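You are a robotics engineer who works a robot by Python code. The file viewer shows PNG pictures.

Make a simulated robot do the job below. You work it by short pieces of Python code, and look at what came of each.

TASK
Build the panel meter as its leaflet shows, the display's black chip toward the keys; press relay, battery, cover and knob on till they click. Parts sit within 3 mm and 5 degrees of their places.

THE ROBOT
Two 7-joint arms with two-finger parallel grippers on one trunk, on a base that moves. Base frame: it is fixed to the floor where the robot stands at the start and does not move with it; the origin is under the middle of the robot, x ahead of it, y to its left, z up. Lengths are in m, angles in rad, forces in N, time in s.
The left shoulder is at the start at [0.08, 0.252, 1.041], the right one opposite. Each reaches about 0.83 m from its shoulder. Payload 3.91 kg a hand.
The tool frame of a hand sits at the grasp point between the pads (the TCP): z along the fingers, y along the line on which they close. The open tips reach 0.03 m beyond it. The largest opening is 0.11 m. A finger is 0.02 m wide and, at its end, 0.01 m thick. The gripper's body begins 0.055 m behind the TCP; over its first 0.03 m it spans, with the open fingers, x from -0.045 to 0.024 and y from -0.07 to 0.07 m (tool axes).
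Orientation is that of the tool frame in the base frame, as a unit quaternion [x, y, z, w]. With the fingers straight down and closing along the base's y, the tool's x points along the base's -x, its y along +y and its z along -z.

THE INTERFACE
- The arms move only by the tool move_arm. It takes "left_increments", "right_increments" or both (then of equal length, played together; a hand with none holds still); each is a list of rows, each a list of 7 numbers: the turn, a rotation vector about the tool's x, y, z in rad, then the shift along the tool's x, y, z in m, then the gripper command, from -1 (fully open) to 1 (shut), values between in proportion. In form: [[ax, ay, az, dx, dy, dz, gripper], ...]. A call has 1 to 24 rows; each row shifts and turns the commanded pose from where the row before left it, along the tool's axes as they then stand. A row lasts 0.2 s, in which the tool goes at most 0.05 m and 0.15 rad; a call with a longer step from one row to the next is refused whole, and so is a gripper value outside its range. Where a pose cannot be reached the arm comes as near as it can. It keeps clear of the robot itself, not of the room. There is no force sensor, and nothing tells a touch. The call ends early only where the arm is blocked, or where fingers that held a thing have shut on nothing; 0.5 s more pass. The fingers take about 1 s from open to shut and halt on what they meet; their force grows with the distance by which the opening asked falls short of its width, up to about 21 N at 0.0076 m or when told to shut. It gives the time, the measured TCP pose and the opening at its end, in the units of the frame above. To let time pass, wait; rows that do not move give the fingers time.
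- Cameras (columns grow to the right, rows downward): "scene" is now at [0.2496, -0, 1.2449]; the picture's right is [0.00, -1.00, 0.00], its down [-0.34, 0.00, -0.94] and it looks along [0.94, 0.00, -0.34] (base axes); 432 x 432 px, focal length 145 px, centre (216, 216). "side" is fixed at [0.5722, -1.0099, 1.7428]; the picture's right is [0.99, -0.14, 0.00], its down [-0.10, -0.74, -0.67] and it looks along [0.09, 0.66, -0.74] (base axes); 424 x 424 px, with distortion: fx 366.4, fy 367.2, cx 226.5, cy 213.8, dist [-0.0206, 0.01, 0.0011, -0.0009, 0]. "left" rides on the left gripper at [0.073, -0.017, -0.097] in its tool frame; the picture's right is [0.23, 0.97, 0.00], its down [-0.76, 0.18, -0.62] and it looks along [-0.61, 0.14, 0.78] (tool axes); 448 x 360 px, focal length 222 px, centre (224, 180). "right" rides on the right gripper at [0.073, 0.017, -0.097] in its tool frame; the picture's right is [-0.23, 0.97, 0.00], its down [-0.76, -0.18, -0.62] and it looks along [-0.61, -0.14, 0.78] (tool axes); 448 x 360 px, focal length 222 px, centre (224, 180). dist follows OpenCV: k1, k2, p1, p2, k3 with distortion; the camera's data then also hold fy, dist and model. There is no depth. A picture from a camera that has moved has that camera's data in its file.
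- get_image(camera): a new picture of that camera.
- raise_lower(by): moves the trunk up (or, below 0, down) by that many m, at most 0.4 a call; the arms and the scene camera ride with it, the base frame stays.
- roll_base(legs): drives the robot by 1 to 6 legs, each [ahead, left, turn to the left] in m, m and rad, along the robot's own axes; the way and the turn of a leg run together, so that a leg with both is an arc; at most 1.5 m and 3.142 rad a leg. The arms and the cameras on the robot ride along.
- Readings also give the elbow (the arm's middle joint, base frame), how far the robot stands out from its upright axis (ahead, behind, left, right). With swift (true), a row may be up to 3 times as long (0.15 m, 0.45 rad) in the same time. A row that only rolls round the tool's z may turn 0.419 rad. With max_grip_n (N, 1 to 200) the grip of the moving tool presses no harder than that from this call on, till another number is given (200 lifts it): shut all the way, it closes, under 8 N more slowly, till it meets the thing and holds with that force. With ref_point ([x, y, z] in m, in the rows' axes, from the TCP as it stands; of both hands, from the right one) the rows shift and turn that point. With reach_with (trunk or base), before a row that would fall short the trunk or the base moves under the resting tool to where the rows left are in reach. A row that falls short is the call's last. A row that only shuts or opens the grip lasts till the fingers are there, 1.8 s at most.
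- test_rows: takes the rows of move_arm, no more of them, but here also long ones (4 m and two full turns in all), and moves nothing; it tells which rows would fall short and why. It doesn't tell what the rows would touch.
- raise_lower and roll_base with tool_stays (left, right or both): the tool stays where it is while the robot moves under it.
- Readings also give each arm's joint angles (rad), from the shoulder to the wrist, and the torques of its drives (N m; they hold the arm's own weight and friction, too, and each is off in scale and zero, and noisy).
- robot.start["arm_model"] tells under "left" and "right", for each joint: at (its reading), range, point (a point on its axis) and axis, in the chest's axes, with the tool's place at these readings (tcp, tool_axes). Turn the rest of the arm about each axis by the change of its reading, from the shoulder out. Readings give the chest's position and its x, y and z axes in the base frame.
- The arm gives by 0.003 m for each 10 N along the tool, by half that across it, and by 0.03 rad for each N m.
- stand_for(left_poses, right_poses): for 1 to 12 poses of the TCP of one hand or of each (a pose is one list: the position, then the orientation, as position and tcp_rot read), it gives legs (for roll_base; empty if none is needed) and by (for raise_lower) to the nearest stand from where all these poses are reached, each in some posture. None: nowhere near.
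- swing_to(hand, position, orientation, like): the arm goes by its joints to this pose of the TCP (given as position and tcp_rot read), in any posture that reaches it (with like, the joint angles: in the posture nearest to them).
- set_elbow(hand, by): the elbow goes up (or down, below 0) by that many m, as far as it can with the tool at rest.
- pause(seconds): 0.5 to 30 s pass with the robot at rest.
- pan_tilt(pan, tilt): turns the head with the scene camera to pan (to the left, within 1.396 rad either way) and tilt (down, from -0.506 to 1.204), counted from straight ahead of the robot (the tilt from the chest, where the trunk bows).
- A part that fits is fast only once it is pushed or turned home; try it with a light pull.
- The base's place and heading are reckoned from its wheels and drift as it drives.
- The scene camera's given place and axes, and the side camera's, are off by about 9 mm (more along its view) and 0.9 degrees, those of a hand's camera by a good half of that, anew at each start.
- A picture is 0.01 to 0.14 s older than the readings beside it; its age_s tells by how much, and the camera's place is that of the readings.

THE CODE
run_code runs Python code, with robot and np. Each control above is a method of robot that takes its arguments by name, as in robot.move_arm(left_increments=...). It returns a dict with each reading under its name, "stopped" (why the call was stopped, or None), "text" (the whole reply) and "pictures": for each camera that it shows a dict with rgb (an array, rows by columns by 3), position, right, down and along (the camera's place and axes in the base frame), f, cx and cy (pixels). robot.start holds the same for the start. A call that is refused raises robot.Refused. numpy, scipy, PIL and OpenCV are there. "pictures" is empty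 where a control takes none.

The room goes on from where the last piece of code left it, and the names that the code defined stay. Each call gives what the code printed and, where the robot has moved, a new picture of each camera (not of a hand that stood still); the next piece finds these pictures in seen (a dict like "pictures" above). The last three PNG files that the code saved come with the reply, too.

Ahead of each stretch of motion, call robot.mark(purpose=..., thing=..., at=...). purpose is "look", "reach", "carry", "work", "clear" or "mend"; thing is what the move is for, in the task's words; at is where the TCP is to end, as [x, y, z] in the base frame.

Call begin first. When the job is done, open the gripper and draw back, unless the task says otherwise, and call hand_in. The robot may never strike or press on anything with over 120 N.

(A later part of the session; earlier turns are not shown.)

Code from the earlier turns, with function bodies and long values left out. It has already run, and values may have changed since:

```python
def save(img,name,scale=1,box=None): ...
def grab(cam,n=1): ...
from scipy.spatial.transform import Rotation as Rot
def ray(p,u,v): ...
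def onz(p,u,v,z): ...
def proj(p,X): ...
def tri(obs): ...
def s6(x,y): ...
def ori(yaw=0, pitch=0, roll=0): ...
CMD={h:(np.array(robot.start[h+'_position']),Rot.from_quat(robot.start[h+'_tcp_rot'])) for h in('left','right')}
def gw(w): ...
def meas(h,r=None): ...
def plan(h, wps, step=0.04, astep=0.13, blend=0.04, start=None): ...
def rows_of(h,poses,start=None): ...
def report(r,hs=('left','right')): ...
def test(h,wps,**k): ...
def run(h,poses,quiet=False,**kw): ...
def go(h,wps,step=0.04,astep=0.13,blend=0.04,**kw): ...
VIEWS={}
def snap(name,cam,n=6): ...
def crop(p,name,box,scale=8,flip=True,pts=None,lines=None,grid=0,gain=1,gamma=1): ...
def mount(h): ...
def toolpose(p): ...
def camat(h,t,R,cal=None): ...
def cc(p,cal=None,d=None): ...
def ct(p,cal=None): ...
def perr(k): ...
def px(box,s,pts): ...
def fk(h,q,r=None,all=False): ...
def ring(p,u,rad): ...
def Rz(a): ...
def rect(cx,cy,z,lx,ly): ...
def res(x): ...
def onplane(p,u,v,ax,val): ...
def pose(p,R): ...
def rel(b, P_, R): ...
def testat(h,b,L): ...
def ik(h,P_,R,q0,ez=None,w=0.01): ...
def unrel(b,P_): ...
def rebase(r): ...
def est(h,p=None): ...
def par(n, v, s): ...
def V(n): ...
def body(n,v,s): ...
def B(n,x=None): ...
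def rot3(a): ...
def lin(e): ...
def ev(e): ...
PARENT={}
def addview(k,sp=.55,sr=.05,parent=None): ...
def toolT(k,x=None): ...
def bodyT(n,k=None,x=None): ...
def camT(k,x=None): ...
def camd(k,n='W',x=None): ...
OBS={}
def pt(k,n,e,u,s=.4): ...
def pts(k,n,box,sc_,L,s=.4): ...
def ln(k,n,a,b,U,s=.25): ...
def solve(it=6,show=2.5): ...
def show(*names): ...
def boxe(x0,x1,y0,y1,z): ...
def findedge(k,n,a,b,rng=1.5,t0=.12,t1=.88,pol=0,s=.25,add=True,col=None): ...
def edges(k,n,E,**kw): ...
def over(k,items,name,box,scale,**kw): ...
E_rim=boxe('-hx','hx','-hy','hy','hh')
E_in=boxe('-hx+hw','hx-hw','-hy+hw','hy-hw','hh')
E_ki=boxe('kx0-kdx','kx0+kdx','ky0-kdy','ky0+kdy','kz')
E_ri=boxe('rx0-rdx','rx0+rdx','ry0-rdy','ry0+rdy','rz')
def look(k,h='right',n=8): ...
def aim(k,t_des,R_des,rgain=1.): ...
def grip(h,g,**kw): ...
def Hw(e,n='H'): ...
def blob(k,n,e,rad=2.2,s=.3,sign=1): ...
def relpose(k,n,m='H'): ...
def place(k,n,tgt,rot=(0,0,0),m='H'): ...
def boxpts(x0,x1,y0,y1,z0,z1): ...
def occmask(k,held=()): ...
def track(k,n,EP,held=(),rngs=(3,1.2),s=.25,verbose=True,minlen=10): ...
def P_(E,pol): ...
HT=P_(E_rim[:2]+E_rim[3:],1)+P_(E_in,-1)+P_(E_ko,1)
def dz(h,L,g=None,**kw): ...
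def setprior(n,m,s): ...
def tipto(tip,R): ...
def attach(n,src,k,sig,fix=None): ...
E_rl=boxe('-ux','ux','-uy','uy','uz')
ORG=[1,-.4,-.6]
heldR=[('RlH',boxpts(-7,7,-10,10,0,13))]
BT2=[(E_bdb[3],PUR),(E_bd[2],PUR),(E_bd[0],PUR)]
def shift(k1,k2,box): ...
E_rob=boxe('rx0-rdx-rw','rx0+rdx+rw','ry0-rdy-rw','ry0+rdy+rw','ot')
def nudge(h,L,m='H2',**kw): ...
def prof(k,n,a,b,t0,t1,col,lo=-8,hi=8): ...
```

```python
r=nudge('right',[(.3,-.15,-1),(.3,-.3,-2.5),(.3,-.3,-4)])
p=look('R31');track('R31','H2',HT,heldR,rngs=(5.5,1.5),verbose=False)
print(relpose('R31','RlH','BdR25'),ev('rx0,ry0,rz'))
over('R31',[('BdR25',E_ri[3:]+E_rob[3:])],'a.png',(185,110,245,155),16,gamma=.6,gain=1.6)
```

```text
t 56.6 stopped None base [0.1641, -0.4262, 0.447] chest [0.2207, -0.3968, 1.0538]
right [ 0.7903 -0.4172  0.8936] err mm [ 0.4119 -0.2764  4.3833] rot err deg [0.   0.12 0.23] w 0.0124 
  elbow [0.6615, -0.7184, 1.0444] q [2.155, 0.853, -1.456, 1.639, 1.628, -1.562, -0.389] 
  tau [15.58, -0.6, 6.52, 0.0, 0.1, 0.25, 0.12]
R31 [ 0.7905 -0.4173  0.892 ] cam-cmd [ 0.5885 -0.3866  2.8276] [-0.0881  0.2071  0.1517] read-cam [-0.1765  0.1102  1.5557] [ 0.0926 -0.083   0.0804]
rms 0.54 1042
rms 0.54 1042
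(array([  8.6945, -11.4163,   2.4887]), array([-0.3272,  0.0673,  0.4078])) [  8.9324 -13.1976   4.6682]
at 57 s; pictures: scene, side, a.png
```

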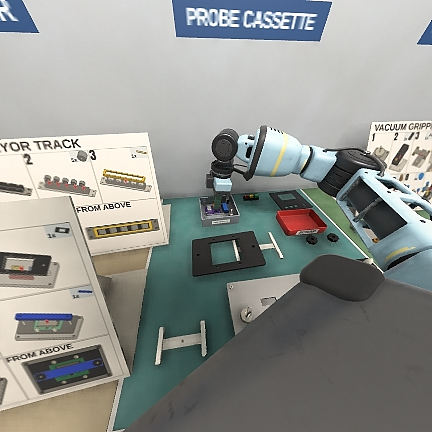

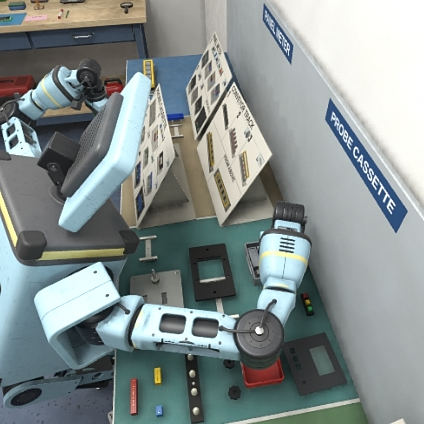

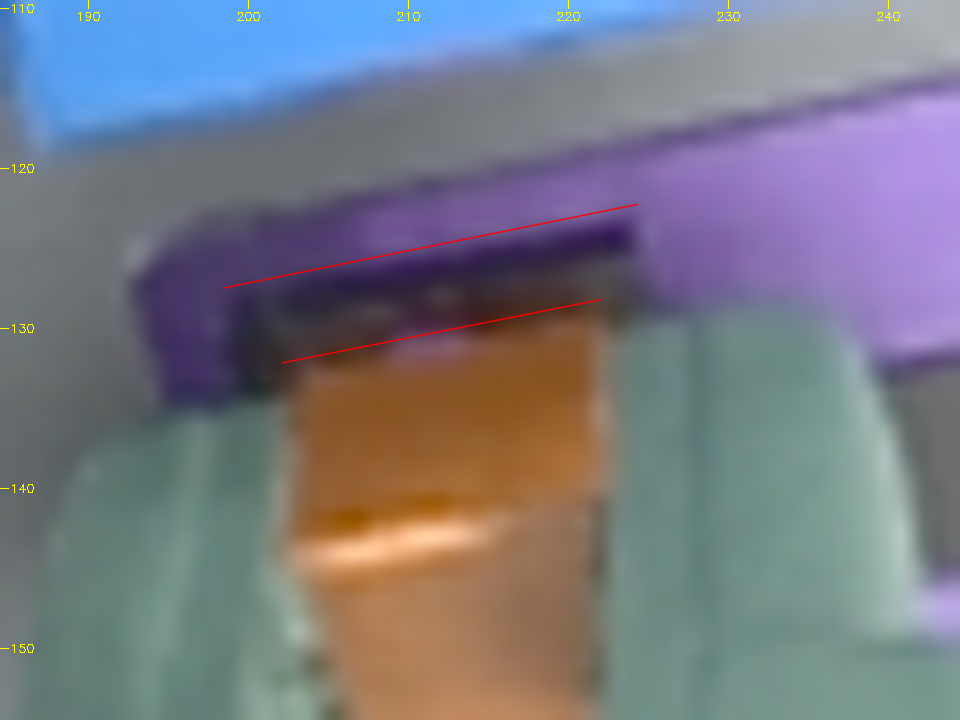

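```python
c,Rc=CMD['right'];c2=c+[0,-.0005,.0025]
r=run('right',[(c2,Rc,1.),(c2,Rc,gw(.022))])
p=look('R32');track('R32','H2',HT,heldR,rngs=(5.5,1.5),verbose=False)
print(relpose('R32','RlH','BdR25'),ev('rx0,ry0,rz'))
PARENT['Bd32']='H2';body('Bd32',[15.5,18.4,7.2,0,0,0],[.6,.6,.15,.05,.05,.5]);track('R32','Bd32',BT2+[(E_rob[3],-1)],rngs=(1.5,));show('Bd32')
PARENT['RlI']='Bd32';body('RlI',np.r_[ev('rx0,ry0,1.6'),0,0,0],[.4,.4,2,1,1,1])
over('R32',[('Bd32',E_ri[3:]+E_rob[3:]),('RlI',E_rl)],'a.png',(185,115,245,175),16,gamma=.6,gain=1.4)
```

```text
t 57.5 stopped None base [0.1641, -0.4262, 0.447] chest [0.2204, -0.3963, 1.0535]
right [ 0.7902 -0.4185  0.892 ] err mm [ 0.3119 -1.0764  0.2833] rot err deg [-0.08  0.2   0.24] w 0.0219 
  elbow [0.66, -0.7198, 1.0465] q [2.169, 0.857, -1.484, 1.642, 1.639, -1.546, -0.391] 
  tau [18.14, 0.05, 8.51, 0.05, 0.09, 0.27, 0.17]
R32 [ 0.7902 -0.418   0.8903] cam-cmd [ 0.2814 -0.5809 -1.3822] [-0.0916  0.2287  0.2013] read-cam [ 0.0305 -0.4955  1.6655] [ 0.0131 -0.0259  0.0363]
rms 0.53 1058
rms 0.53 1058
(array([  8.7039, -12.2453,   1.3432]), array([-0.3532,  0.1102,  0.4287])) [  8.9323 -13.1978   4.6683]
R32 Bd32 ['8/-0.8', '8/0.0', '13/0.1', '21/-0.9']
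rms 0.53 1066
Bd32 [15.59 17.86  7.16  0.    0.   -0.17] +- [0.13 0.2  0.15 0.05 0.05 0.23]
at 58 s; pictures: scene, right, side, a.png
```

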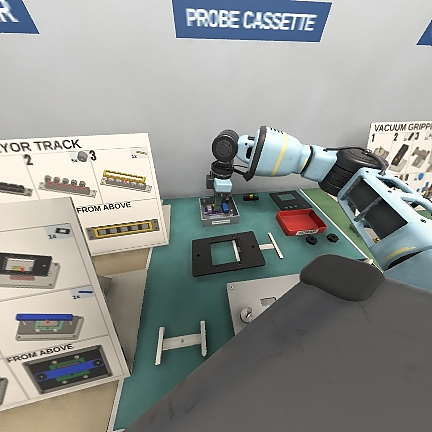

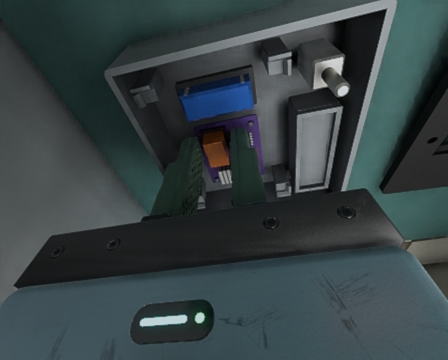

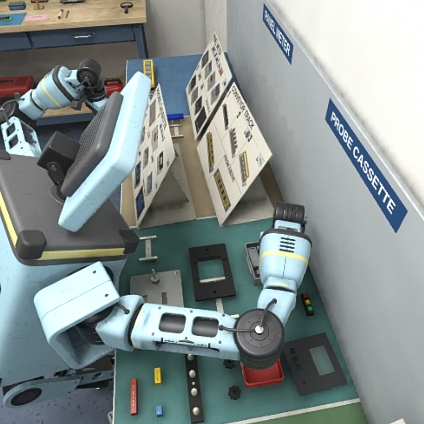

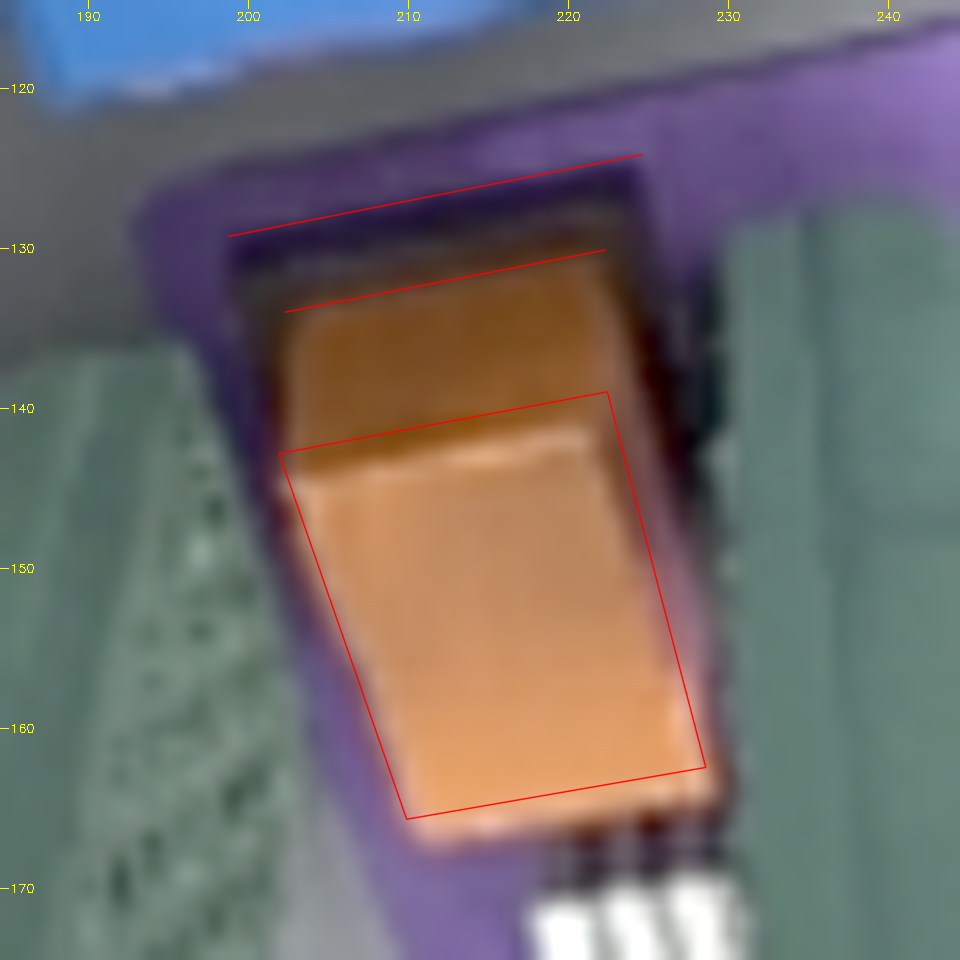

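```python
edges('R32','RlI',[E_rl[1],E_rl[2]],col=ORG,rng=3);edges('R32','RlI',[E_rl[3]],col=[0,0,1],rng=3);solve(3);show('RlI uz')
c,Rc=CMD['right'];c2=c+[0.0002,-.0003,.0025]
r=run('right',[(c2,Rc,gw(.022)),(c2,Rc,gw(.018)),(c2,Rc,1.)],quiet=True)
p=look('R33');track('R33','H2',HT,heldR,rngs=(5.5,1.5),verbose=False);print(relpose('R33','RlH','BdR25'))
robot.mark(purpose='work',thing='relay',at=[0.790,-0.418,0.892])
r=dz('right',[-3,-6,-9,-12,-15])
p=look('R34');track('R34','H2',HT,heldR,rngs=(5.5,1.5),verbose=False);print(relpose('R34','RlH','BdR25'))
print('chip',shift('R33','R34',(238,126,256,134)),'relay',shift('R33','R34',(206,138,220,150)),'battery',shift('R33','R34',(225,100,255,112)))
a=np.concatenate([VIEWS[k]['rgb'][115:175,188:233] for k in('R33','R34')],1);crop({'rgb':a},'a.png',(0,0,90,60),16,flip=False,gamma=.6,gain=1.5)
```

```text
R32 RlI [(25.0, -1.8, 0.1), (21.0, -0.2, -0.4)]
R32 RlI [(24.0, 1.7, -0.1)]
rms 0.53 1072
RlI [  8.66 -13.08   3.27  -0.07   0.09   0.84] +- [0.23 0.37 0.51 0.65 0.81 0.62]
uz=12.68(0.18)
R33 [ 0.7902 -0.4192  0.8957] cam-cmd [ 0.0809 -1.441   1.4571] [-0.0014  0.2113  0.2191] read-cam [-0.9689  0.6646 -1.5738] [-0.0728 -0.1704  0.0077]
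rms 0.53 1090
rms 0.53 1090
(array([  8.5983, -12.8061,   4.6002]), array([-0.2903,  0.0545,  0.4158]))
t 59.7 stopped None base [0.1641, -0.4263, 0.447] chest [0.2185, -0.3965, 1.0538]
right [ 0.7904 -0.4189  0.8928] err mm [ 0.3119 -1.1764 13.5833] rot err deg [ 0.17 -0.2   0.21] w 0.0124 
  elbow [0.6603, -0.7238, 1.0468] q [2.162, 0.857, -1.475, 1.639, 1.632, -1.545, -0.394] 
  tau [5.13, -1.79, 0.3, 0.69, -0.01, 0.8, 0.22]
R34 [ 0.7893 -0.418   0.8908] cam-cmd [-0.7848 -0.3    11.5774] [ 0.1604 -0.1299  0.2051] read-cam [ 1.0968 -0.8765  2.0059] [ 0.0138 -0.0655  0.0053]
rms 0.53 1106
rms 0.53 1106
(array([  8.9882, -12.6419,   2.586 ]), array([-0.1219, -0.2596,  0.3897]))
chip [0.88 1.24] relay [ 0.63 -0.01] battery [0.93 1.3 ]
at 60 s; pictures: scene, right, side, a.png
```

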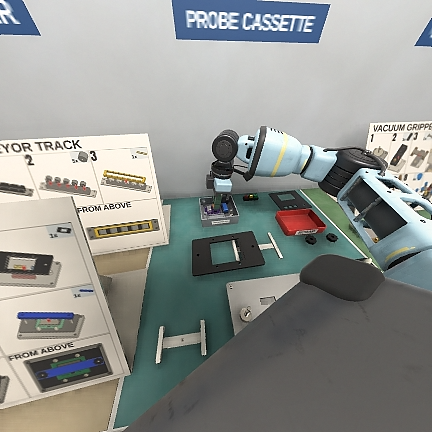

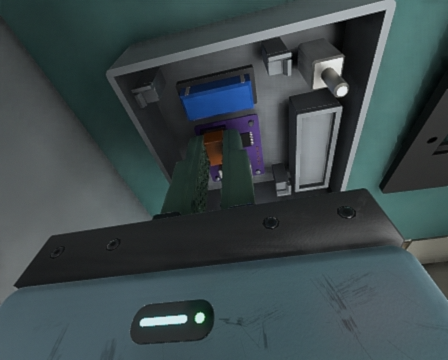

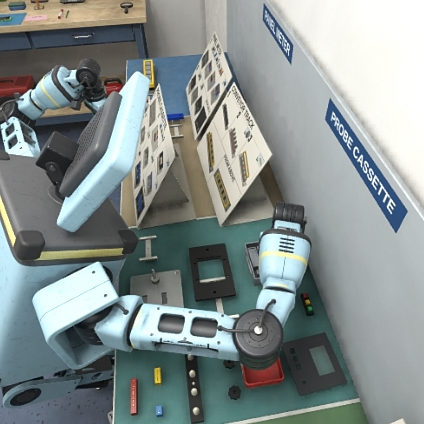

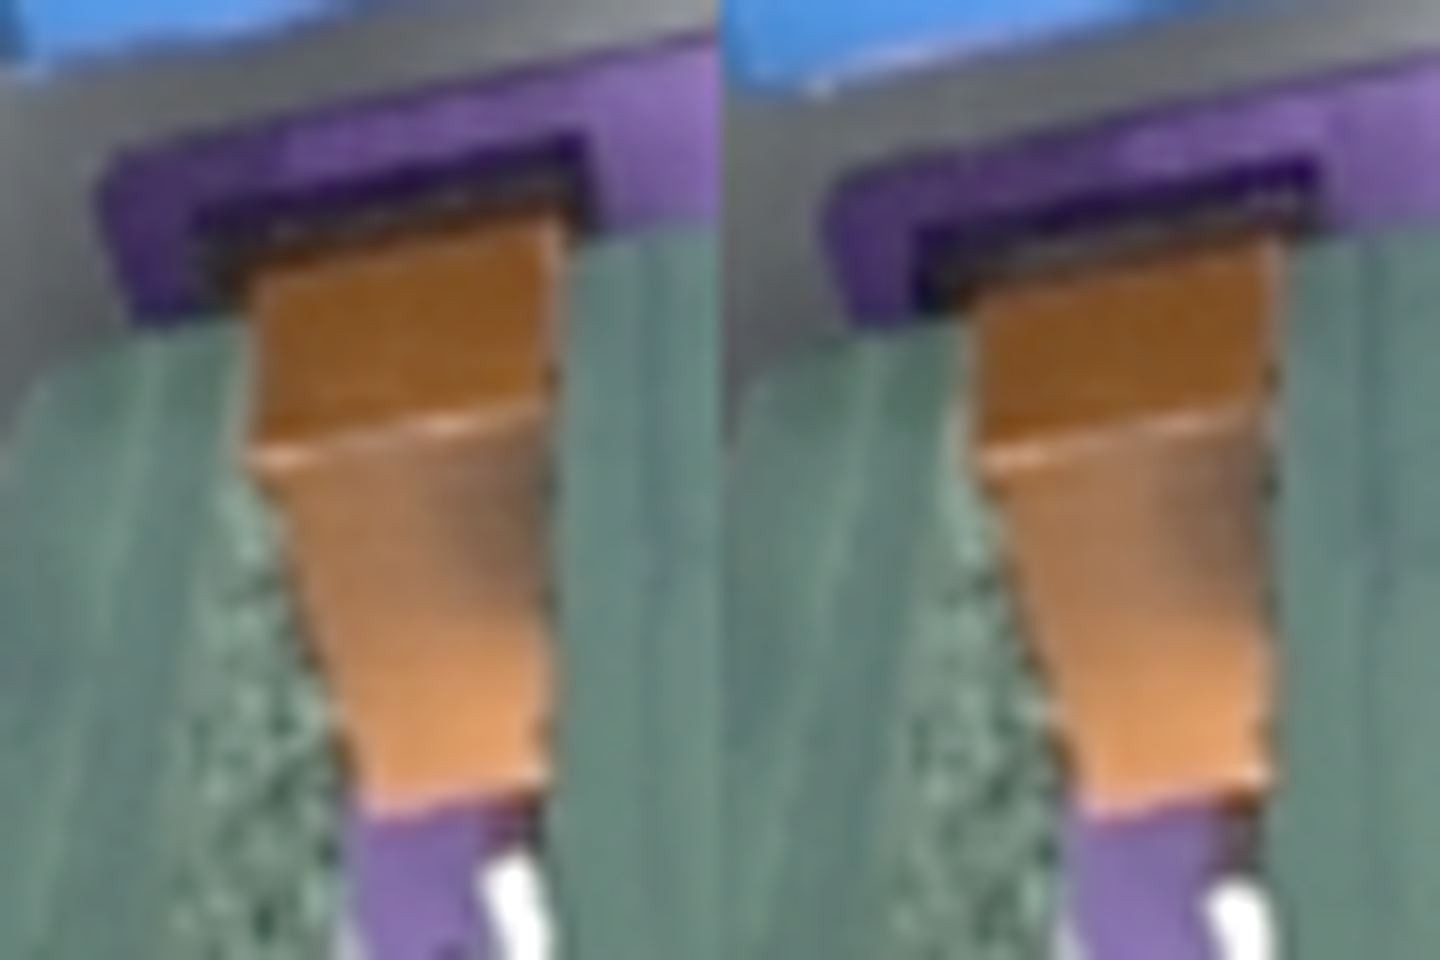

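```python
r=dz('right',[6,11.5,15.3])
p=look('R35');track('R35','H2',HT,heldR,rngs=(5.5,1.5),verbose=False);print(relpose('R35','RlH','BdR25'));show('vR35')
print('chip',shift('R34','R35',(238,126,256,134)),'socket',shift('R34','R35',(205,121,230,129)),'relay',shift('R34','R35',(206,138,220,150)),'battery',shift('R34','R35',(225,100,255,112)))
a=np.concatenate([VIEWS[k]['rgb'][100:185,185:275] for k in('R34','R35')],1);crop({'rgb':a},'a.png',(0,0,180,85),8,flip=False,gamma=.6)
```

```text
t 60.7 stopped None base [0.1641, -0.4262, 0.447] chest [0.22, -0.3952, 1.0546]
right [ 0.7903 -0.4175  0.8928] err mm [ 0.2119  0.2236 -1.7167] rot err deg [-0.08  0.21  0.15] w 0.0123 
  elbow [0.6635, -0.7197, 1.0451] q [2.164, 0.855, -1.47, 1.639, 1.635, -1.557, -0.391] 
  tau [19.02, -0.29, 8.48, -0.29, 0.16, 0.14, 0.16]
R35 [ 0.7901 -0.4176  0.8936] cam-cmd [-0.0136  0.1319 -0.8836] [-0.0255  0.2319  0.2614] read-cam [ 0.2256  0.0917 -0.8332] [-0.0586 -0.024  -0.1066]
rms 0.53 1124
rms 0.53 1124
(array([  9.1376, -12.2458,   3.219 ]), array([-0.3269,  0.1087,  0.4189]))
vR35 [ 0.95 -0.24  0.26 -0.02 -0.01 -0.02] +- [0.13 0.13 0.15 0.04 0.05 0.03]
chip [0.01 0.03] socket [-0.02  0.02] relay [ 0.01 -0.07] battery [ 0.15 -1.09]
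at 61 s; pictures: scene, side, a.png
```

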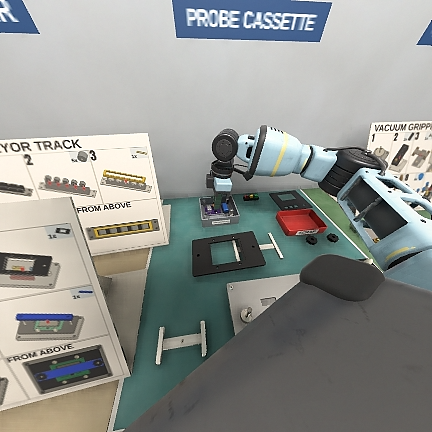

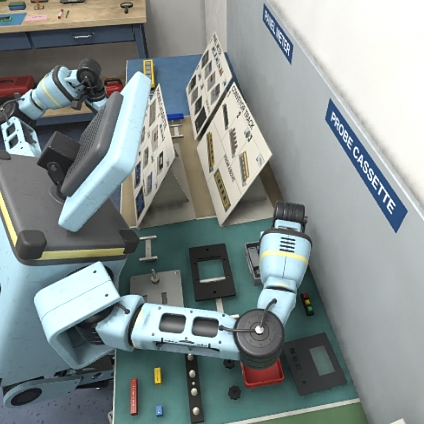

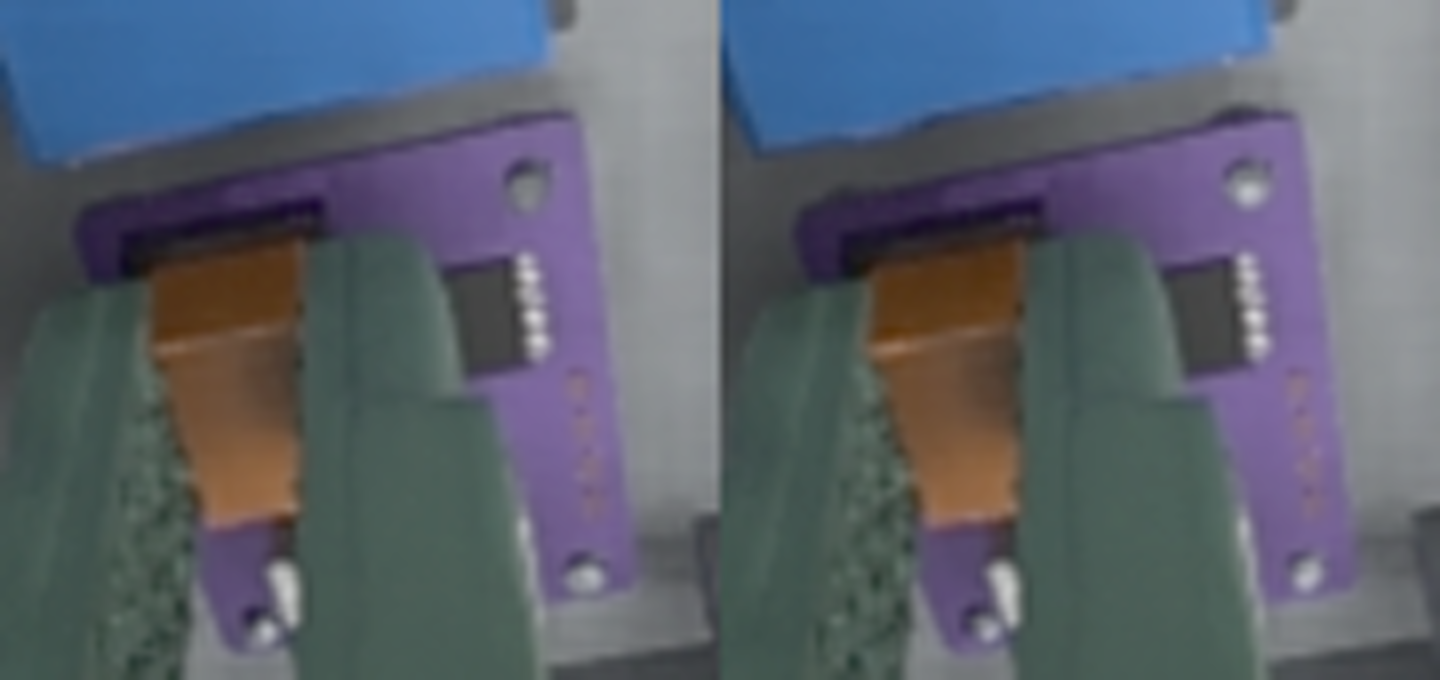

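```python
body('K',[838,-564.5,848,0,0,3],[8,8,.4,.03,.03,8])
for n,v_,s_ in[('wx',9,1),('wy',31,2),('wz',10,3),('wk',5.5,1),('wp',20,2),('wt',19,3)]:par(n,v_,s_)
pts('R6','K',(60,180),14,[('-wx,-wy,0',(188,242)),('-wx,wy,0',(1030,120)),('wx,wy,0',(1138,293)),('wx,wy,wz',(1097,420)),('-wx,-wy,wz',(100,345)),('-wx,wy,wz',(978,235)),('0,-wp,wt',(265,507)),('0,0,wt',(548,472)),('0,wp,wt',(838,433))],.5)
pts('R3','K',(180,168),16,[('-wx,wy,0',(708,188)),('-wx,wy,wz',(700,300)),('wx,wy,wz',(680,520)),('-wk,wp-wk,wz',(412,322)),('-wk,wp+wk,wz',(628,338)),('-wk,wp-wk,wt',(400,412)),('-wk,wp+wk,wt',(622,425)),('wk,wp-wk,wt',(402,547)),('wk,wp+wk,wt',(612,565))],.5)
pts('R1','K',(195,145),10,[('-wx,-wy,0',(86,443)),('-wx,wy,0',(371,492))],.5)
pts('D0','K',(270,285),9,[('0,-wp,wt',(362,213)),('0,0,wt',(340,152)),('0,wp,wt',(318,92))],.5)
solve();show('K wx wy wz wk wp wt');show('kx0 ky0 kdx kdy kw kz')
par('kf',23,3)
E_kf=boxe('kx0-kdx','kx0+kdx','ky0-kdy','ky0+kdy','kf')
over('R15',[('H2',E_ki+E_kf[:2])],'a.png',(270,50,345,170),9,gamma=.8)
# cover
body('Cv',[809,-717,855,0,0,6.2],[8,8,4,.03,.03,4])
for n,v_,s_ in[('vx',58.8,2),('vy',62.8,2),('vt',2.5,1),('vk',6,1),('vkx',-39,2),('vky',18,2),('vwx0',2,5),('vwx1',41,5),('vwy',31,4)]:par(n,v_,s_)
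pts('R3','Cv',(0,55),7,[('vkx-vk,vky+wp-vk,0',(143,254)),('vkx-vk,vky+wp+vk,0',(275,255)),('vkx+vk,vky+wp+vk,0',(331,370)),('vkx+vk,vky+wp-vk,0',(202,367)),('vkx-vk,vky+vk,0',(80,252)),('vkx+vk,vky+vk,0',(143,364)),('vwx0,vwy,0',(372,650)),('vwx1,vwy,0',(507,906))],.4)
pts('R2','Cv',(0,125),8,[('vkx-vk,vky+wp-vk,0',(60,263)),('vkx-vk,vky+wp+vk,0',(127,245)),('vkx+vk,vky+wp+vk,0',(188,308)),('vkx+vk,vky+wp-vk,0',(122,326)),('vkx+vk,vky+vk,0',(82,332)),('vwx0,vwy,0',(302,490)),('vwx1,vwy,0',(458,650))],.5)
pts('R1','Cv',(95,125),11,[('sx,sy,0',(275,311)),('vwx0,vwy,0',(727,548)),('vwx1,vwy,0',(737,711)),('vx,vy,0',(890,801)),('-vx,-vy,0',(98,193))],.5)
pts('D0','Cv',(270,285),9,[('sx,sy,0',(307,877)),('vwx0,vwy,0',(351,578)),('vwx1,vwy,0',(485,543)),('vwx1,-vwy,0',(587,778)),('vwx0,-vwy,0',(447,820)),('-vx,vy,0',(98,528)),('vx,vy,0',(495,423)),('vx,-vy,0',(697,878))],.5)
solve()
E_cv=boxe('-vx','vx','-vy','vy','0');E_cvb=boxe('-vx','vx','-vy','vy','-vt')
edges('R3','Cv',[E_cv[0]],t0=.72,t1=.92,pol=1,rng=2.5);edges('R3','Cv',[E_cv[1]],pol=1,rng=2.5);edges('R3','Cv',[E_cvb[1]],pol=-1,rng=2.5);edges('R3','Cv',[E_cv[2]],t0=.1,t1=.7,pol=-1,rng=2.5)
edges('R4','Cv',[E_cv[1]],pol=1,rng=2.5);edges('R4','Cv',[E_cvb[1]],pol=-1,rng=2.5)
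edges('R1','Cv',[E_cv[1],E_cvb[0]],pol=-1,t0=.55);edges('R1','Cv',[E_cv[3]],pol=-1,t0=.6)
solve();show('Cv vx vy vt vk vkx vky vwx0 vwx1 vwy wp')
crop(VIEWS['R4'],'b.png',(0,65,125,230),7,flip=False,grid=10,gamma=.5)
```

```text
rms 0.53 1170
K [ 838.06 -564.96  848.07    0.      0.      0.59] +- [0.39 0.35 0.32 0.03 0.03 0.38]
wx=8.72(0.21) wy=30.91(0.21) wz=11.16(0.37) wk=6.06(0.16) wp=20.18(0.25) wt=18.90(0.36)
kx0=-39.03(0.07) ky0=17.98(0.04) kdx=9.28(0.07) kdy=31.28(0.09) kw=2.89(0.07) kz=26.95(0.18)
rms 0.56 1226
  big ('R3', 'Cv') vkx-vk,vky+wp-vk,0 [ 3.3 -0.9]
  big ('R3', 'Cv') vkx+vk,vky+wp-vk,0 [4.4 0.6]
  big ('R2', 'Cv') vwx1,vwy,0 [2.8 1.2]
R3 Cv [(21.0, -1.1, -0.2)]
R3 Cv [(28.0, -0.4, -0.1)]
R3 Cv [(15.0, -0.5, -0.1)]
R3 Cv [(30.0, -0.1, -0.2)]
R4 Cv [(26.0, -0.4, -0.1)]
R4 Cv [(9.0, -0.5, 0.2)]
R1 Cv [(38.0, -0.6, 0.1), None]
R1 Cv [(46.0, -0.1, 0.0)]
rms 0.57 1242
  big ('R3', 'Cv') vkx-vk,vky+wp-vk,0 [ 3.4 -0.8]
  big ('R3', 'Cv') vkx+vk,vky+wp-vk,0 [4.5 0.6]
  big ('R2', 'Cv') vwx1,vwy,0 [2.7 1.1]
Cv [ 806.69 -716.38  856.63   -0.     -0.      5.57] +- [0.52 0.51 0.55 0.03 0.03 0.12]
vx=58.77(0.23) vy=62.98(0.21) vt=2.61(0.18) vk=6.11(0.08) vkx=-38.80(0.21) vky=18.35(0.31) vwx0=1.98(0.32) vwx1=41.58(0.40) vwy=33.06(0.30) wp=19.95(0.18)
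at 61 s; pictures: a.png, b.png
```

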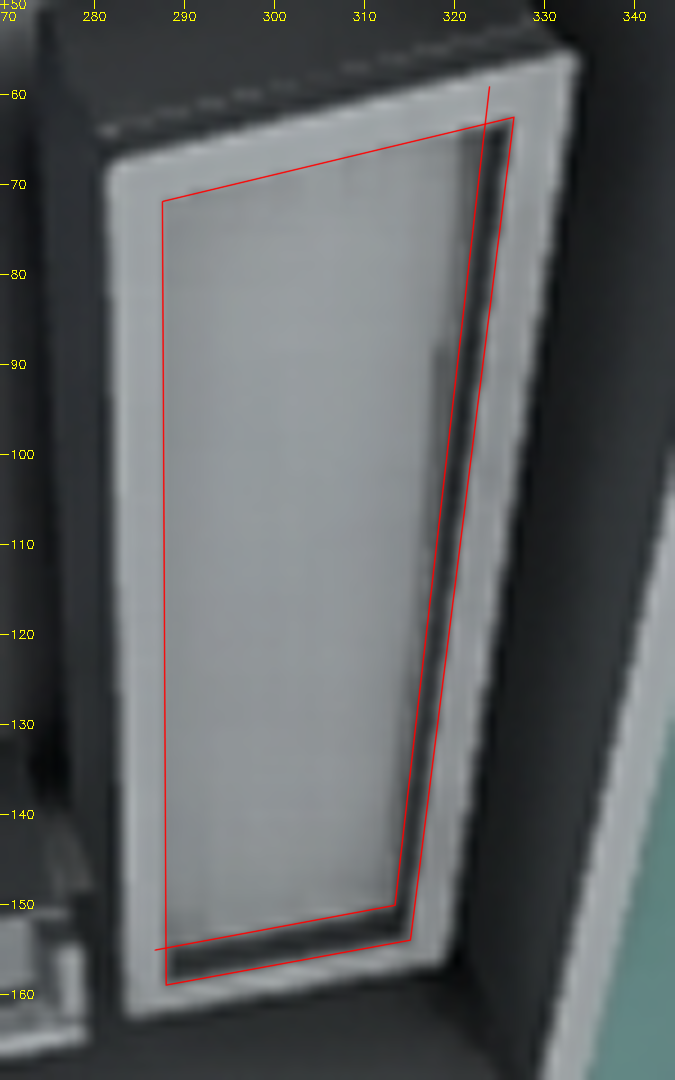

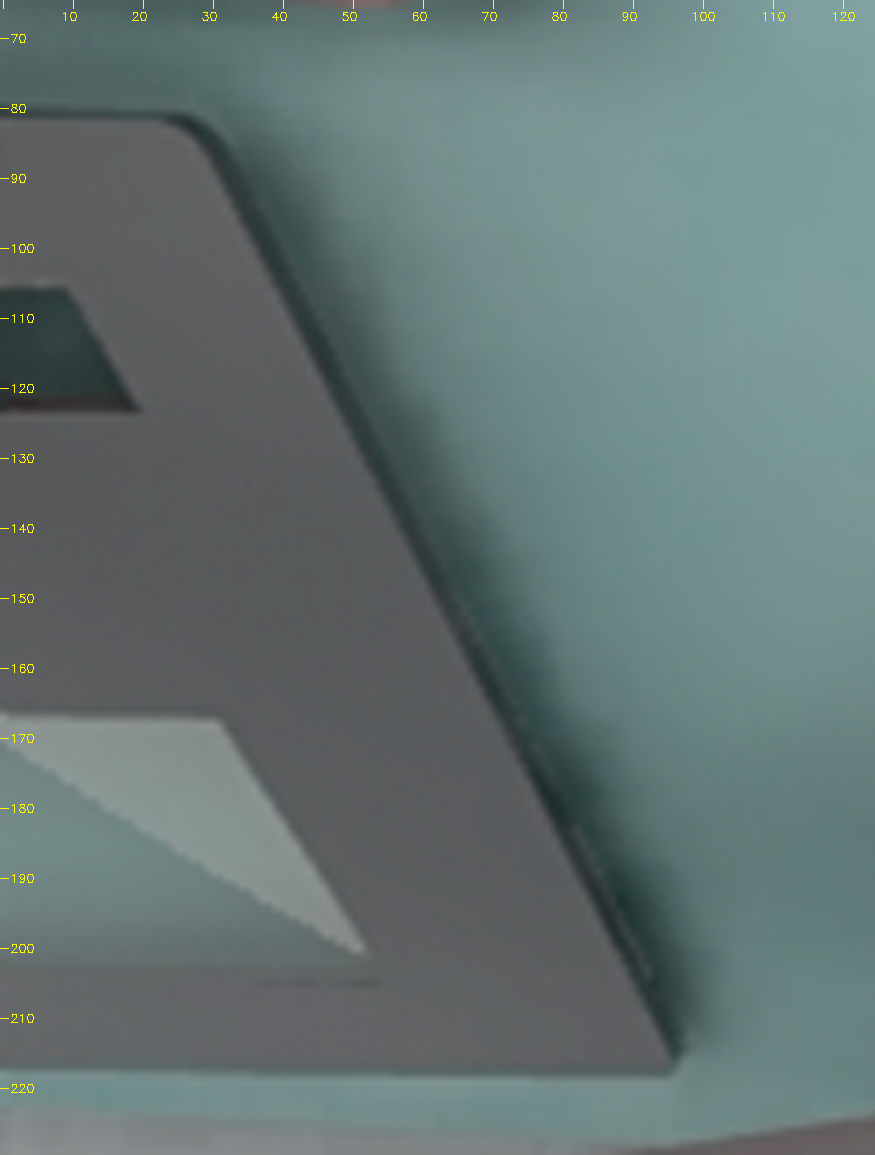

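```python
for k,e in[('R3','vkx-vk,vky+wp-vk,0'),('R3','vkx+vk,vky+wp-vk,0'),('R2','vwx1,vwy,0')]:
    o=OBS[(k,'Cv')][e];OBS[(k,'Cv')][e]=o[:3]+(1.,)
r=nudge('right',[(0,-.3,-1.5),(0,-.3,-3)],quiet=True)
robot.mark(purpose='clear',thing='relay',at=[0.790,-0.42,0.938])
r=grip('right',gw(.021),quiet=True);c=CMD['right'][0]
b=B('K');Rg=ori(b[5],10);pg=tipto([b[0],b[1],848+13.8],Rg)+[-.0003,-.0005,-.0003]
W=[((c[0],c[1]-.003,0.94),None,gw(.021)),((0.813,-0.553,0.938),ori(6,10),gw(.064)),(pg-Rg.apply([0,0,.022]),Rg),(pg,Rg)]
t_=test('right',W);print(t_);assert t_.startswith('every')
robot.mark(purpose='reach',thing='keys',at=[float(x) for x in pg])
r=go('right',W,step=0.02,astep=0.14,blend=0.015)
p=look('R36')
E_k=boxe('-wx','wx','-wy','wy','wz');E_kb=boxe('-wx','wx','-wy','wy','0');E_ky=boxe('-wk','wk','-wk','wk','wt');E_kr=boxe('-wk','wk','wp-wk','wp+wk','wt');E_kg=boxe('-wk','wk','-wp-wk','-wp+wk','wt')
over('R36',[('K',E_k+E_kb[:1]+E_ky+E_kr+E_kg)],'a.png',(140,105,290,190),9,gamma=.6)
crop(p,'b.png',(0,60,140,240),6,flip=False,grid=10,gamma=.5)
```

```text
every row is in reach
t 65.5 stopped None base [0.164, -0.4262, 0.447] chest [0.2193, -0.3953, 1.0543]
right [ 0.8327 -0.5644  0.8927] err mm [0.2874 0.9464 1.6558] rot err deg [0.06 0.24 0.07] w 0.0624 
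  elbow [0.6151, -0.8099, 1.0533] q [2.199, 1.161, -1.524, 1.733, 1.461, -1.564, 1.004] 
  tau [13.13, 0.5, 7.29, -0.28, -0.3, 0.3, 0.16]
R36 [ 0.8324 -0.5656  0.8925] cam-cmd [ 0.0371 -0.271   1.4745] [0.1546 0.2506 0.105 ] read-cam [0.2503 1.2174 0.1812] [-0.0915 -0.0061 -0.0373]
at 66 s; pictures: scene, right, side, a.png, b.png
```

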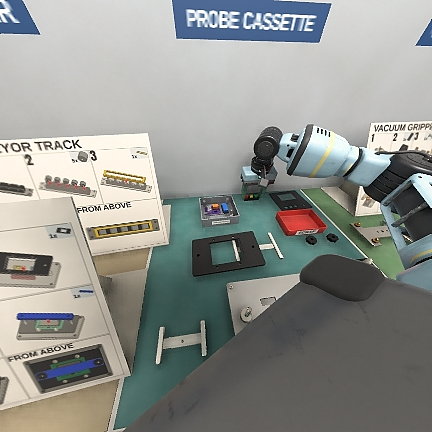

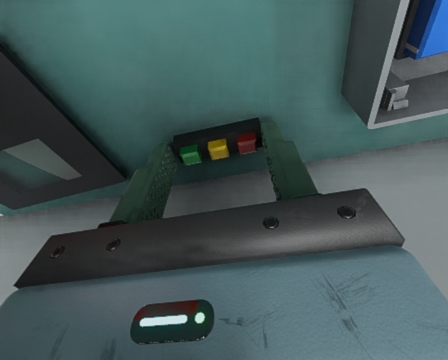

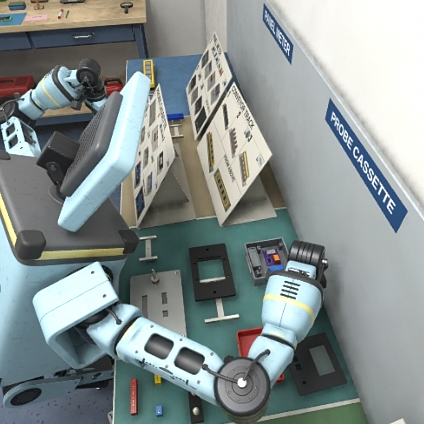

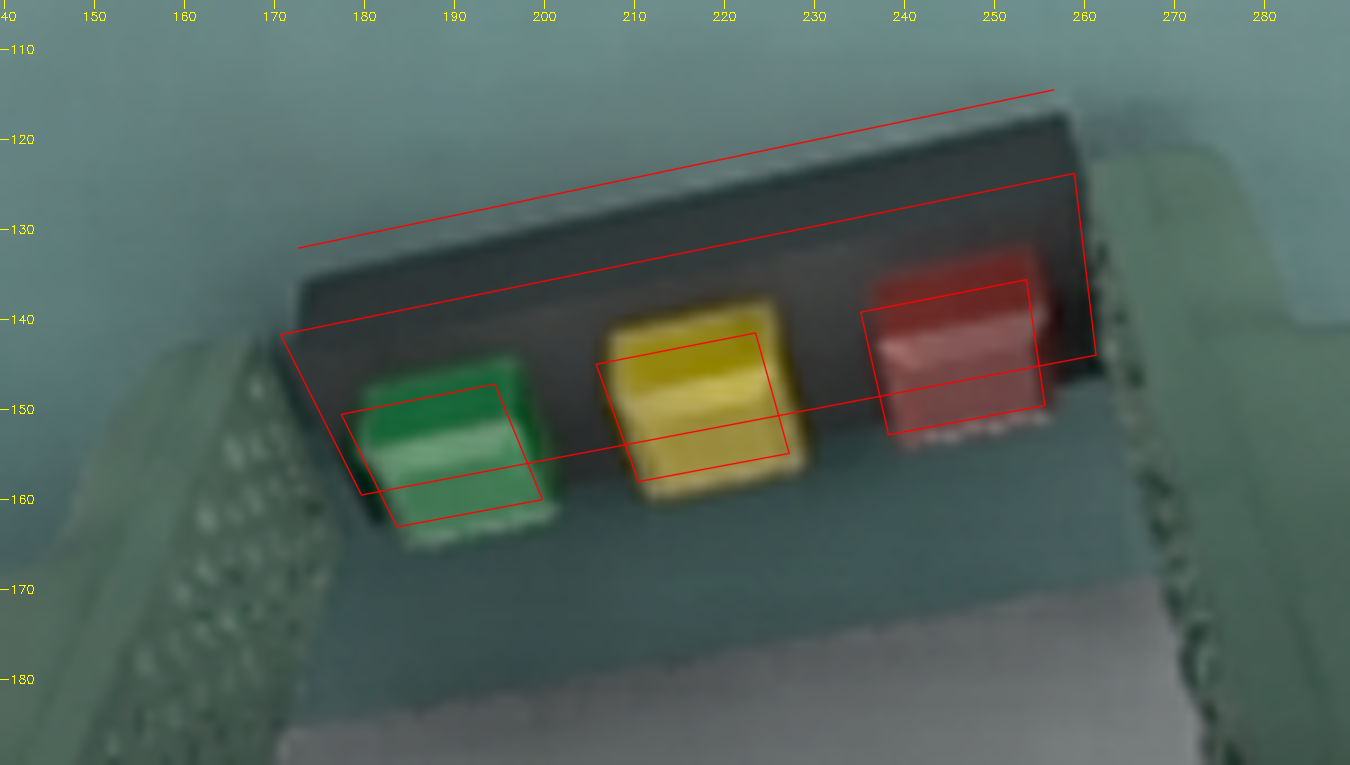

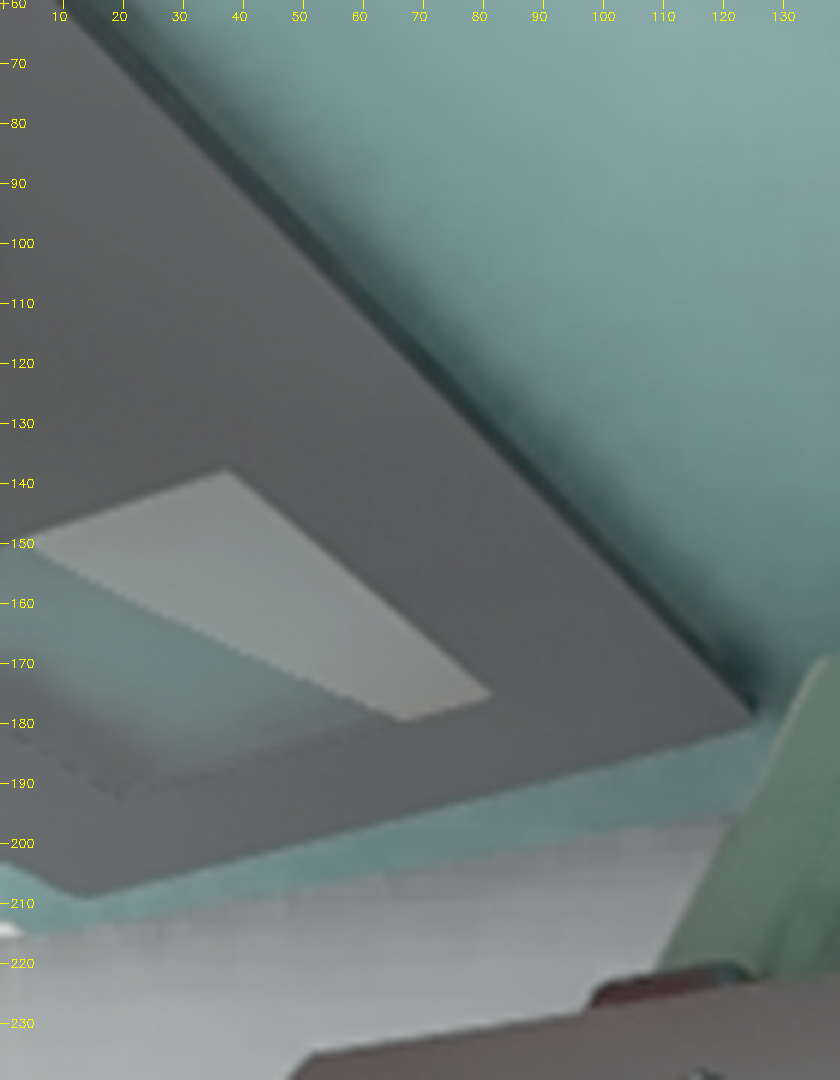

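```python
pts('R36','K',(140,105),9,[('-wx,-wy,0',(302,281)),('-wx,wy,0',(1069,110)),('wx,-wy,wz',(374,527))],.4)
pts('R36','Cv',(0,60),6,[('vwx0,vwy,0',(228,468)),('vwx1,vwy,0',(496,693)),('vwx1,-vwy,0',(120,797)),('vx,-vy,0',(80,901))],.5)
solve(3)
track('R36','H2',[(E_rim[3],1),(E_in[3],-1),(E_rim[2],1),(E_in[2],-1)],rngs=(3,1.2))
edges('R36','Cv',[E_cv[1]],pol=1,t0=.35);edges('R36','Cv',[E_cv[2]],pol=-1);edges('R36','Cv',[E_cvb[1]],pol=-1,t0=.35)
edges('R36','K',[E_kb[0]],pol=-1)
edges('R36','Wl',[('0,-280,0','0,-215,0'),('0,-450,0','0,-380,0')],rng=6,col=[1,-1,0]);edges('R12','Wl',[('0,80,0','0,0,0')],rng=6,col=[-1,1,0])
solve();show('K vR36 Wl Cv wx wy wz wt vt')
R,t=toolT('R36');Rk,tk=bodyT('K');print('tip',Rk.T@(t+R@[0,0,-30]-tk),'low corner',Rk.T@(t+R@[-10,0,-30]-tk))
over('R36',[('K',E_k+E_kb[:1]+E_ky+E_kr+E_kg),('Wl',[('0,-280,0','0,-215,0')])],'a.png',(140,105,290,190),9,gamma=.6)
```

```text
rms 0.55 1256
  big ('R6', 'K') -wx,-wy,wz [-0.4  2.5]
R36 H2 ['99/-1.6', '115/-1.5', None, None]
rms 0.55 1260
  big ('R6', 'K') -wx,-wy,wz [-0.3  2.6]
R36 H2 ['99/-0.1', '115/0.0', None, '3/0.4']
rms 0.55 1262
  big ('R6', 'K') -wx,-wy,wz [-0.3  2.7]
R36 Cv [(27.0, 0.2, -0.1)]
R36 Cv [(29.0, -0.1, 0.1)]
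R36 Cv [(15.0, -0.6, 0.2)]
R36 K [(46.0, 0.1, 0.0)]
R36 Wl [(4.0, -1.9, -0.1), (7.0, -1.6, -0.1)]
R12 Wl [(7.0, 1.8, 0.1)]
rms 0.55 1276
  big ('R6', 'K') -wx,-wy,wz [-0.4  2.8]
K [ 838.63 -564.93  848.37    0.      0.      1.47] +- [0.32 0.28 0.3  0.03 0.03 0.22]
vR36 [-1.42 -0.38 -0.29  0.    0.01 -0.01] +- [0.25 0.24 0.2  0.04 0.05 0.04]
Wl [ 878.92 -320.    848.     -0.      0.      1.03] +- [0.59 0.01 0.3  0.02 0.02 0.1 ]
Cv [ 807.23 -716.59  856.47   -0.     -0.      5.61] +- [0.44 0.48 0.47 0.03 0.03 0.1 ]
wx=8.79(0.16) wy=31.23(0.14) wz=11.20(0.33) wt=18.59(0.32) vt=2.91(0.14)
tip [-2.438  -0.3983 14.3682] low corner [-12.2928  -0.2451  12.6768]
at 66 s; pictures: a.png
```

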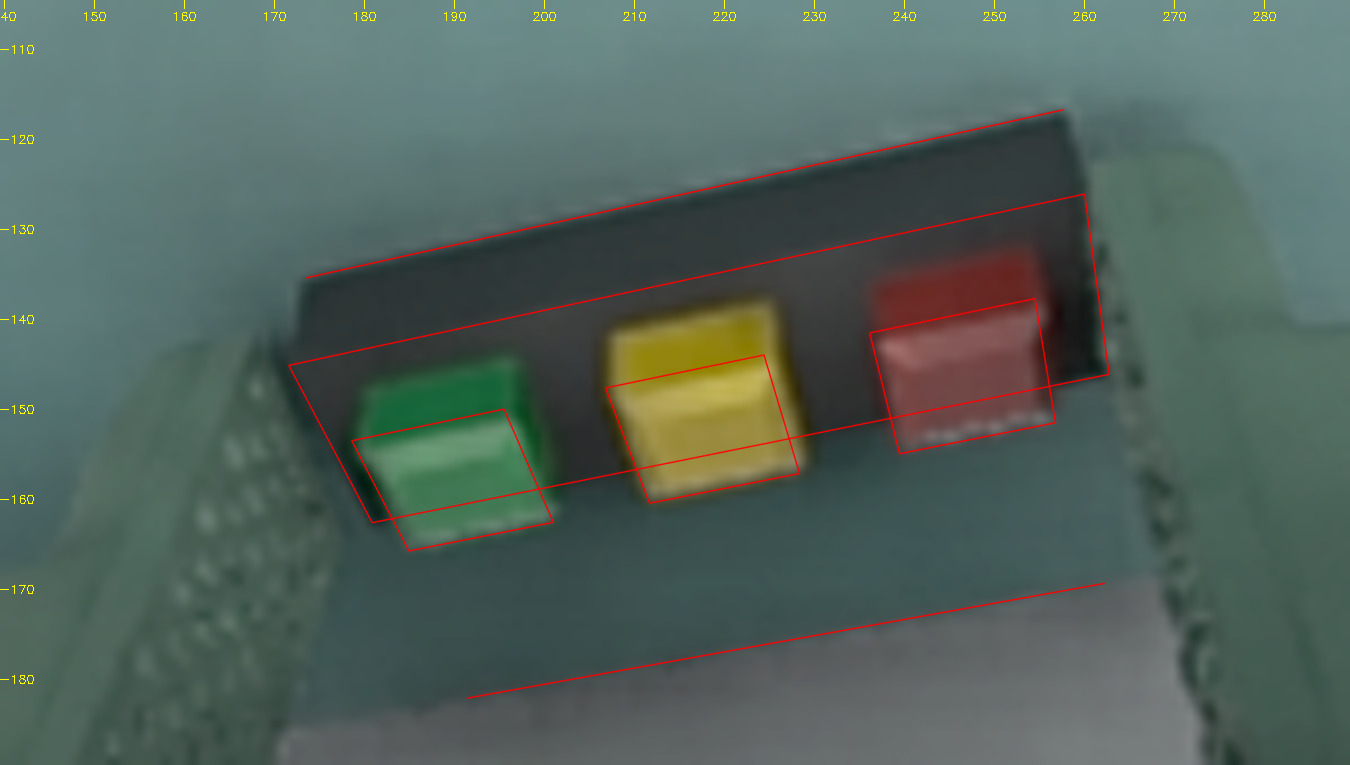

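```python
OBS[('R36','H2')].pop(E_in[2][0]+'|'+E_in[2][1],None);OBS[('R6','K')].pop('-wx,-wy,wz')
c,Rc=CMD['right'];c2=c+[.0015,.0004,-.0012];R2=Rot.from_euler('z',.8,degrees=True)*Rc
r=run('right',[(c2,R2,gw(.058)),(c2,R2,gw(.058)),(c2,R2,1.)])
p=look('R37')
assert .048<r['right_gripper_width']<.054
track('R37','H2',[(E_rim[3],1),(E_in[3],-1)],rngs=(5,),verbose=False)
edges('R37','Cv',[E_cv[1]],pol=1,t0=.35,rng=4);edges('R37','Cv',[E_cv[2]],pol=-1,rng=4);solve(3)
attach('KH','K','R37',[.7,.15,.4,.2,.4,.3],{1:0,5:0})
edges('R37','KH',[E_kb[0]],pol=-1,rng=3);solve(3);show('KH')
pg,Rg=place('R37','KH','kx0,ky0,kz+6',m='H2');c=CMD['right'][0]
robot.mark(purpose='carry',thing='keys',at=[float(pg[0]),float(pg[1]),float(pg[2]-.01)])
W=[((c[0]-.006,c[1],0.962),None),((pg[0],pg[1],0.962),Rg),(pg,Rg)]
t_=test('right',W);print(t_);assert t_.startswith('every')
r=go('right',W,step=0.028,blend=0.022)
p=look('R38');heldK=[('KH',boxpts(-9,9,-31,31,0,19))]
track('R38','H2',HT,heldK,rngs=(5.5,1.5))
print(relpose('R38','KH','H2'),ev('kx0,ky0,kz'));show('vR38')
over('R38',[('H2',E_ki),('KH',E_kb[:1]+E_ky)],'a.png',(120,90,300,200),8,gamma=.7)
```

```text
t 66.9 stopped None base [0.1641, -0.4262, 0.447] chest [0.2194, -0.3953, 1.0542]
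right [ 0.8337 -0.5658  0.894 ] err mm [-0.2126 -0.8536  4.1558] rot err deg [-0.22 -0.33 -0.07] w 0.051 
  elbow [0.6151, -0.8099, 1.0533] q [2.199, 1.159, -1.52, 1.733, 1.452, -1.564, 0.997] 
  tau [11.28, 0.05, 5.65, -0.11, 0.06, 0.32, 0.2]
R37 [ 0.8318 -0.5651  0.892 ] cam-cmd [-2.1623 -0.1969  2.1616] [-0.1128 -0.3374 -0.1406] read-cam [ 1.9497 -0.6567  1.9941] [-0.1076  0.0085  0.0724]
rms 0.55 1276
R37 Cv [(24.0, -0.0, 0.0)]
R37 Cv [(29.0, -0.2, 0.0)]
rms 0.55 1280
KH [ -1.9197   0.     -44.9844   0.2103  10.3318   0.    ]
R37 KH [(48.0, -0.3, 0.7)]
rms 0.55 1282
KH [ -2.1    0.   -45.01   0.36  10.33  -0.55] +- [0.28 0.15 0.39 0.19 0.4  0.23]
shift [-111.7   161.83   32.7 ] turn [-0.31 -0.    2.03]
every row is in reach
t 69.6 stopped None base [0.1641, -0.4262, 0.447] chest [0.2204, -0.3954, 1.0505]
right [ 0.7223 -0.4047  0.9241] err mm [ 0.086  -1.5881  1.5581] rot err deg [ 0.26  0.02 -0.13] w 0.051 
  elbow [0.663, -0.7115, 1.0715] q [2.276, 0.826, -1.501, 1.953, 1.532, -1.676, 1.508] 
  tau [17.46, 0.12, 8.12, -0.69, -0.04, 0.14, 0.09]
R38 [ 0.7221 -0.4058  0.9229] cam-cmd [-0.1111 -2.6804  0.3283] [ 0.4288  0.1689 -0.1726] read-cam [0.1971 1.0923 1.2298] [-0.1721 -0.1488  0.046 ]
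R38 H2 ['39/-0.8', '35/0.7', '59/-0.2', '68/-0.8', '74/0.7', '-', '77/-0.0', '35/-3.1', '51/0.6', '-', '-']
rms 0.62 1298
  big ('R38', 'H2') kx0-kdx-kw,ky0-kdy-kw,kz|kx0-kdx-kw,ky0+kdy+kw,kz [-7.9 -7.6]
R38 H2 ['39/0.4', '36/0.0', '59/-0.1', '68/0.4', '73/0.0', '-', '77/0.1', None, '47/0.0', '-', '-']
rms 0.55 1296
(array([-37.6461,  16.6397,  30.9696]), array([ 0.5194,  0.4473, -0.0252])) [-39.0485  17.991   26.9381]
vR38 [ 0.3   0.37  0.33 -0.01 -0.    0.02] +- [0.23 0.2  0.2  0.05 0.05 0.04]
at 70 s; pictures: scene, right, side, a.png
```

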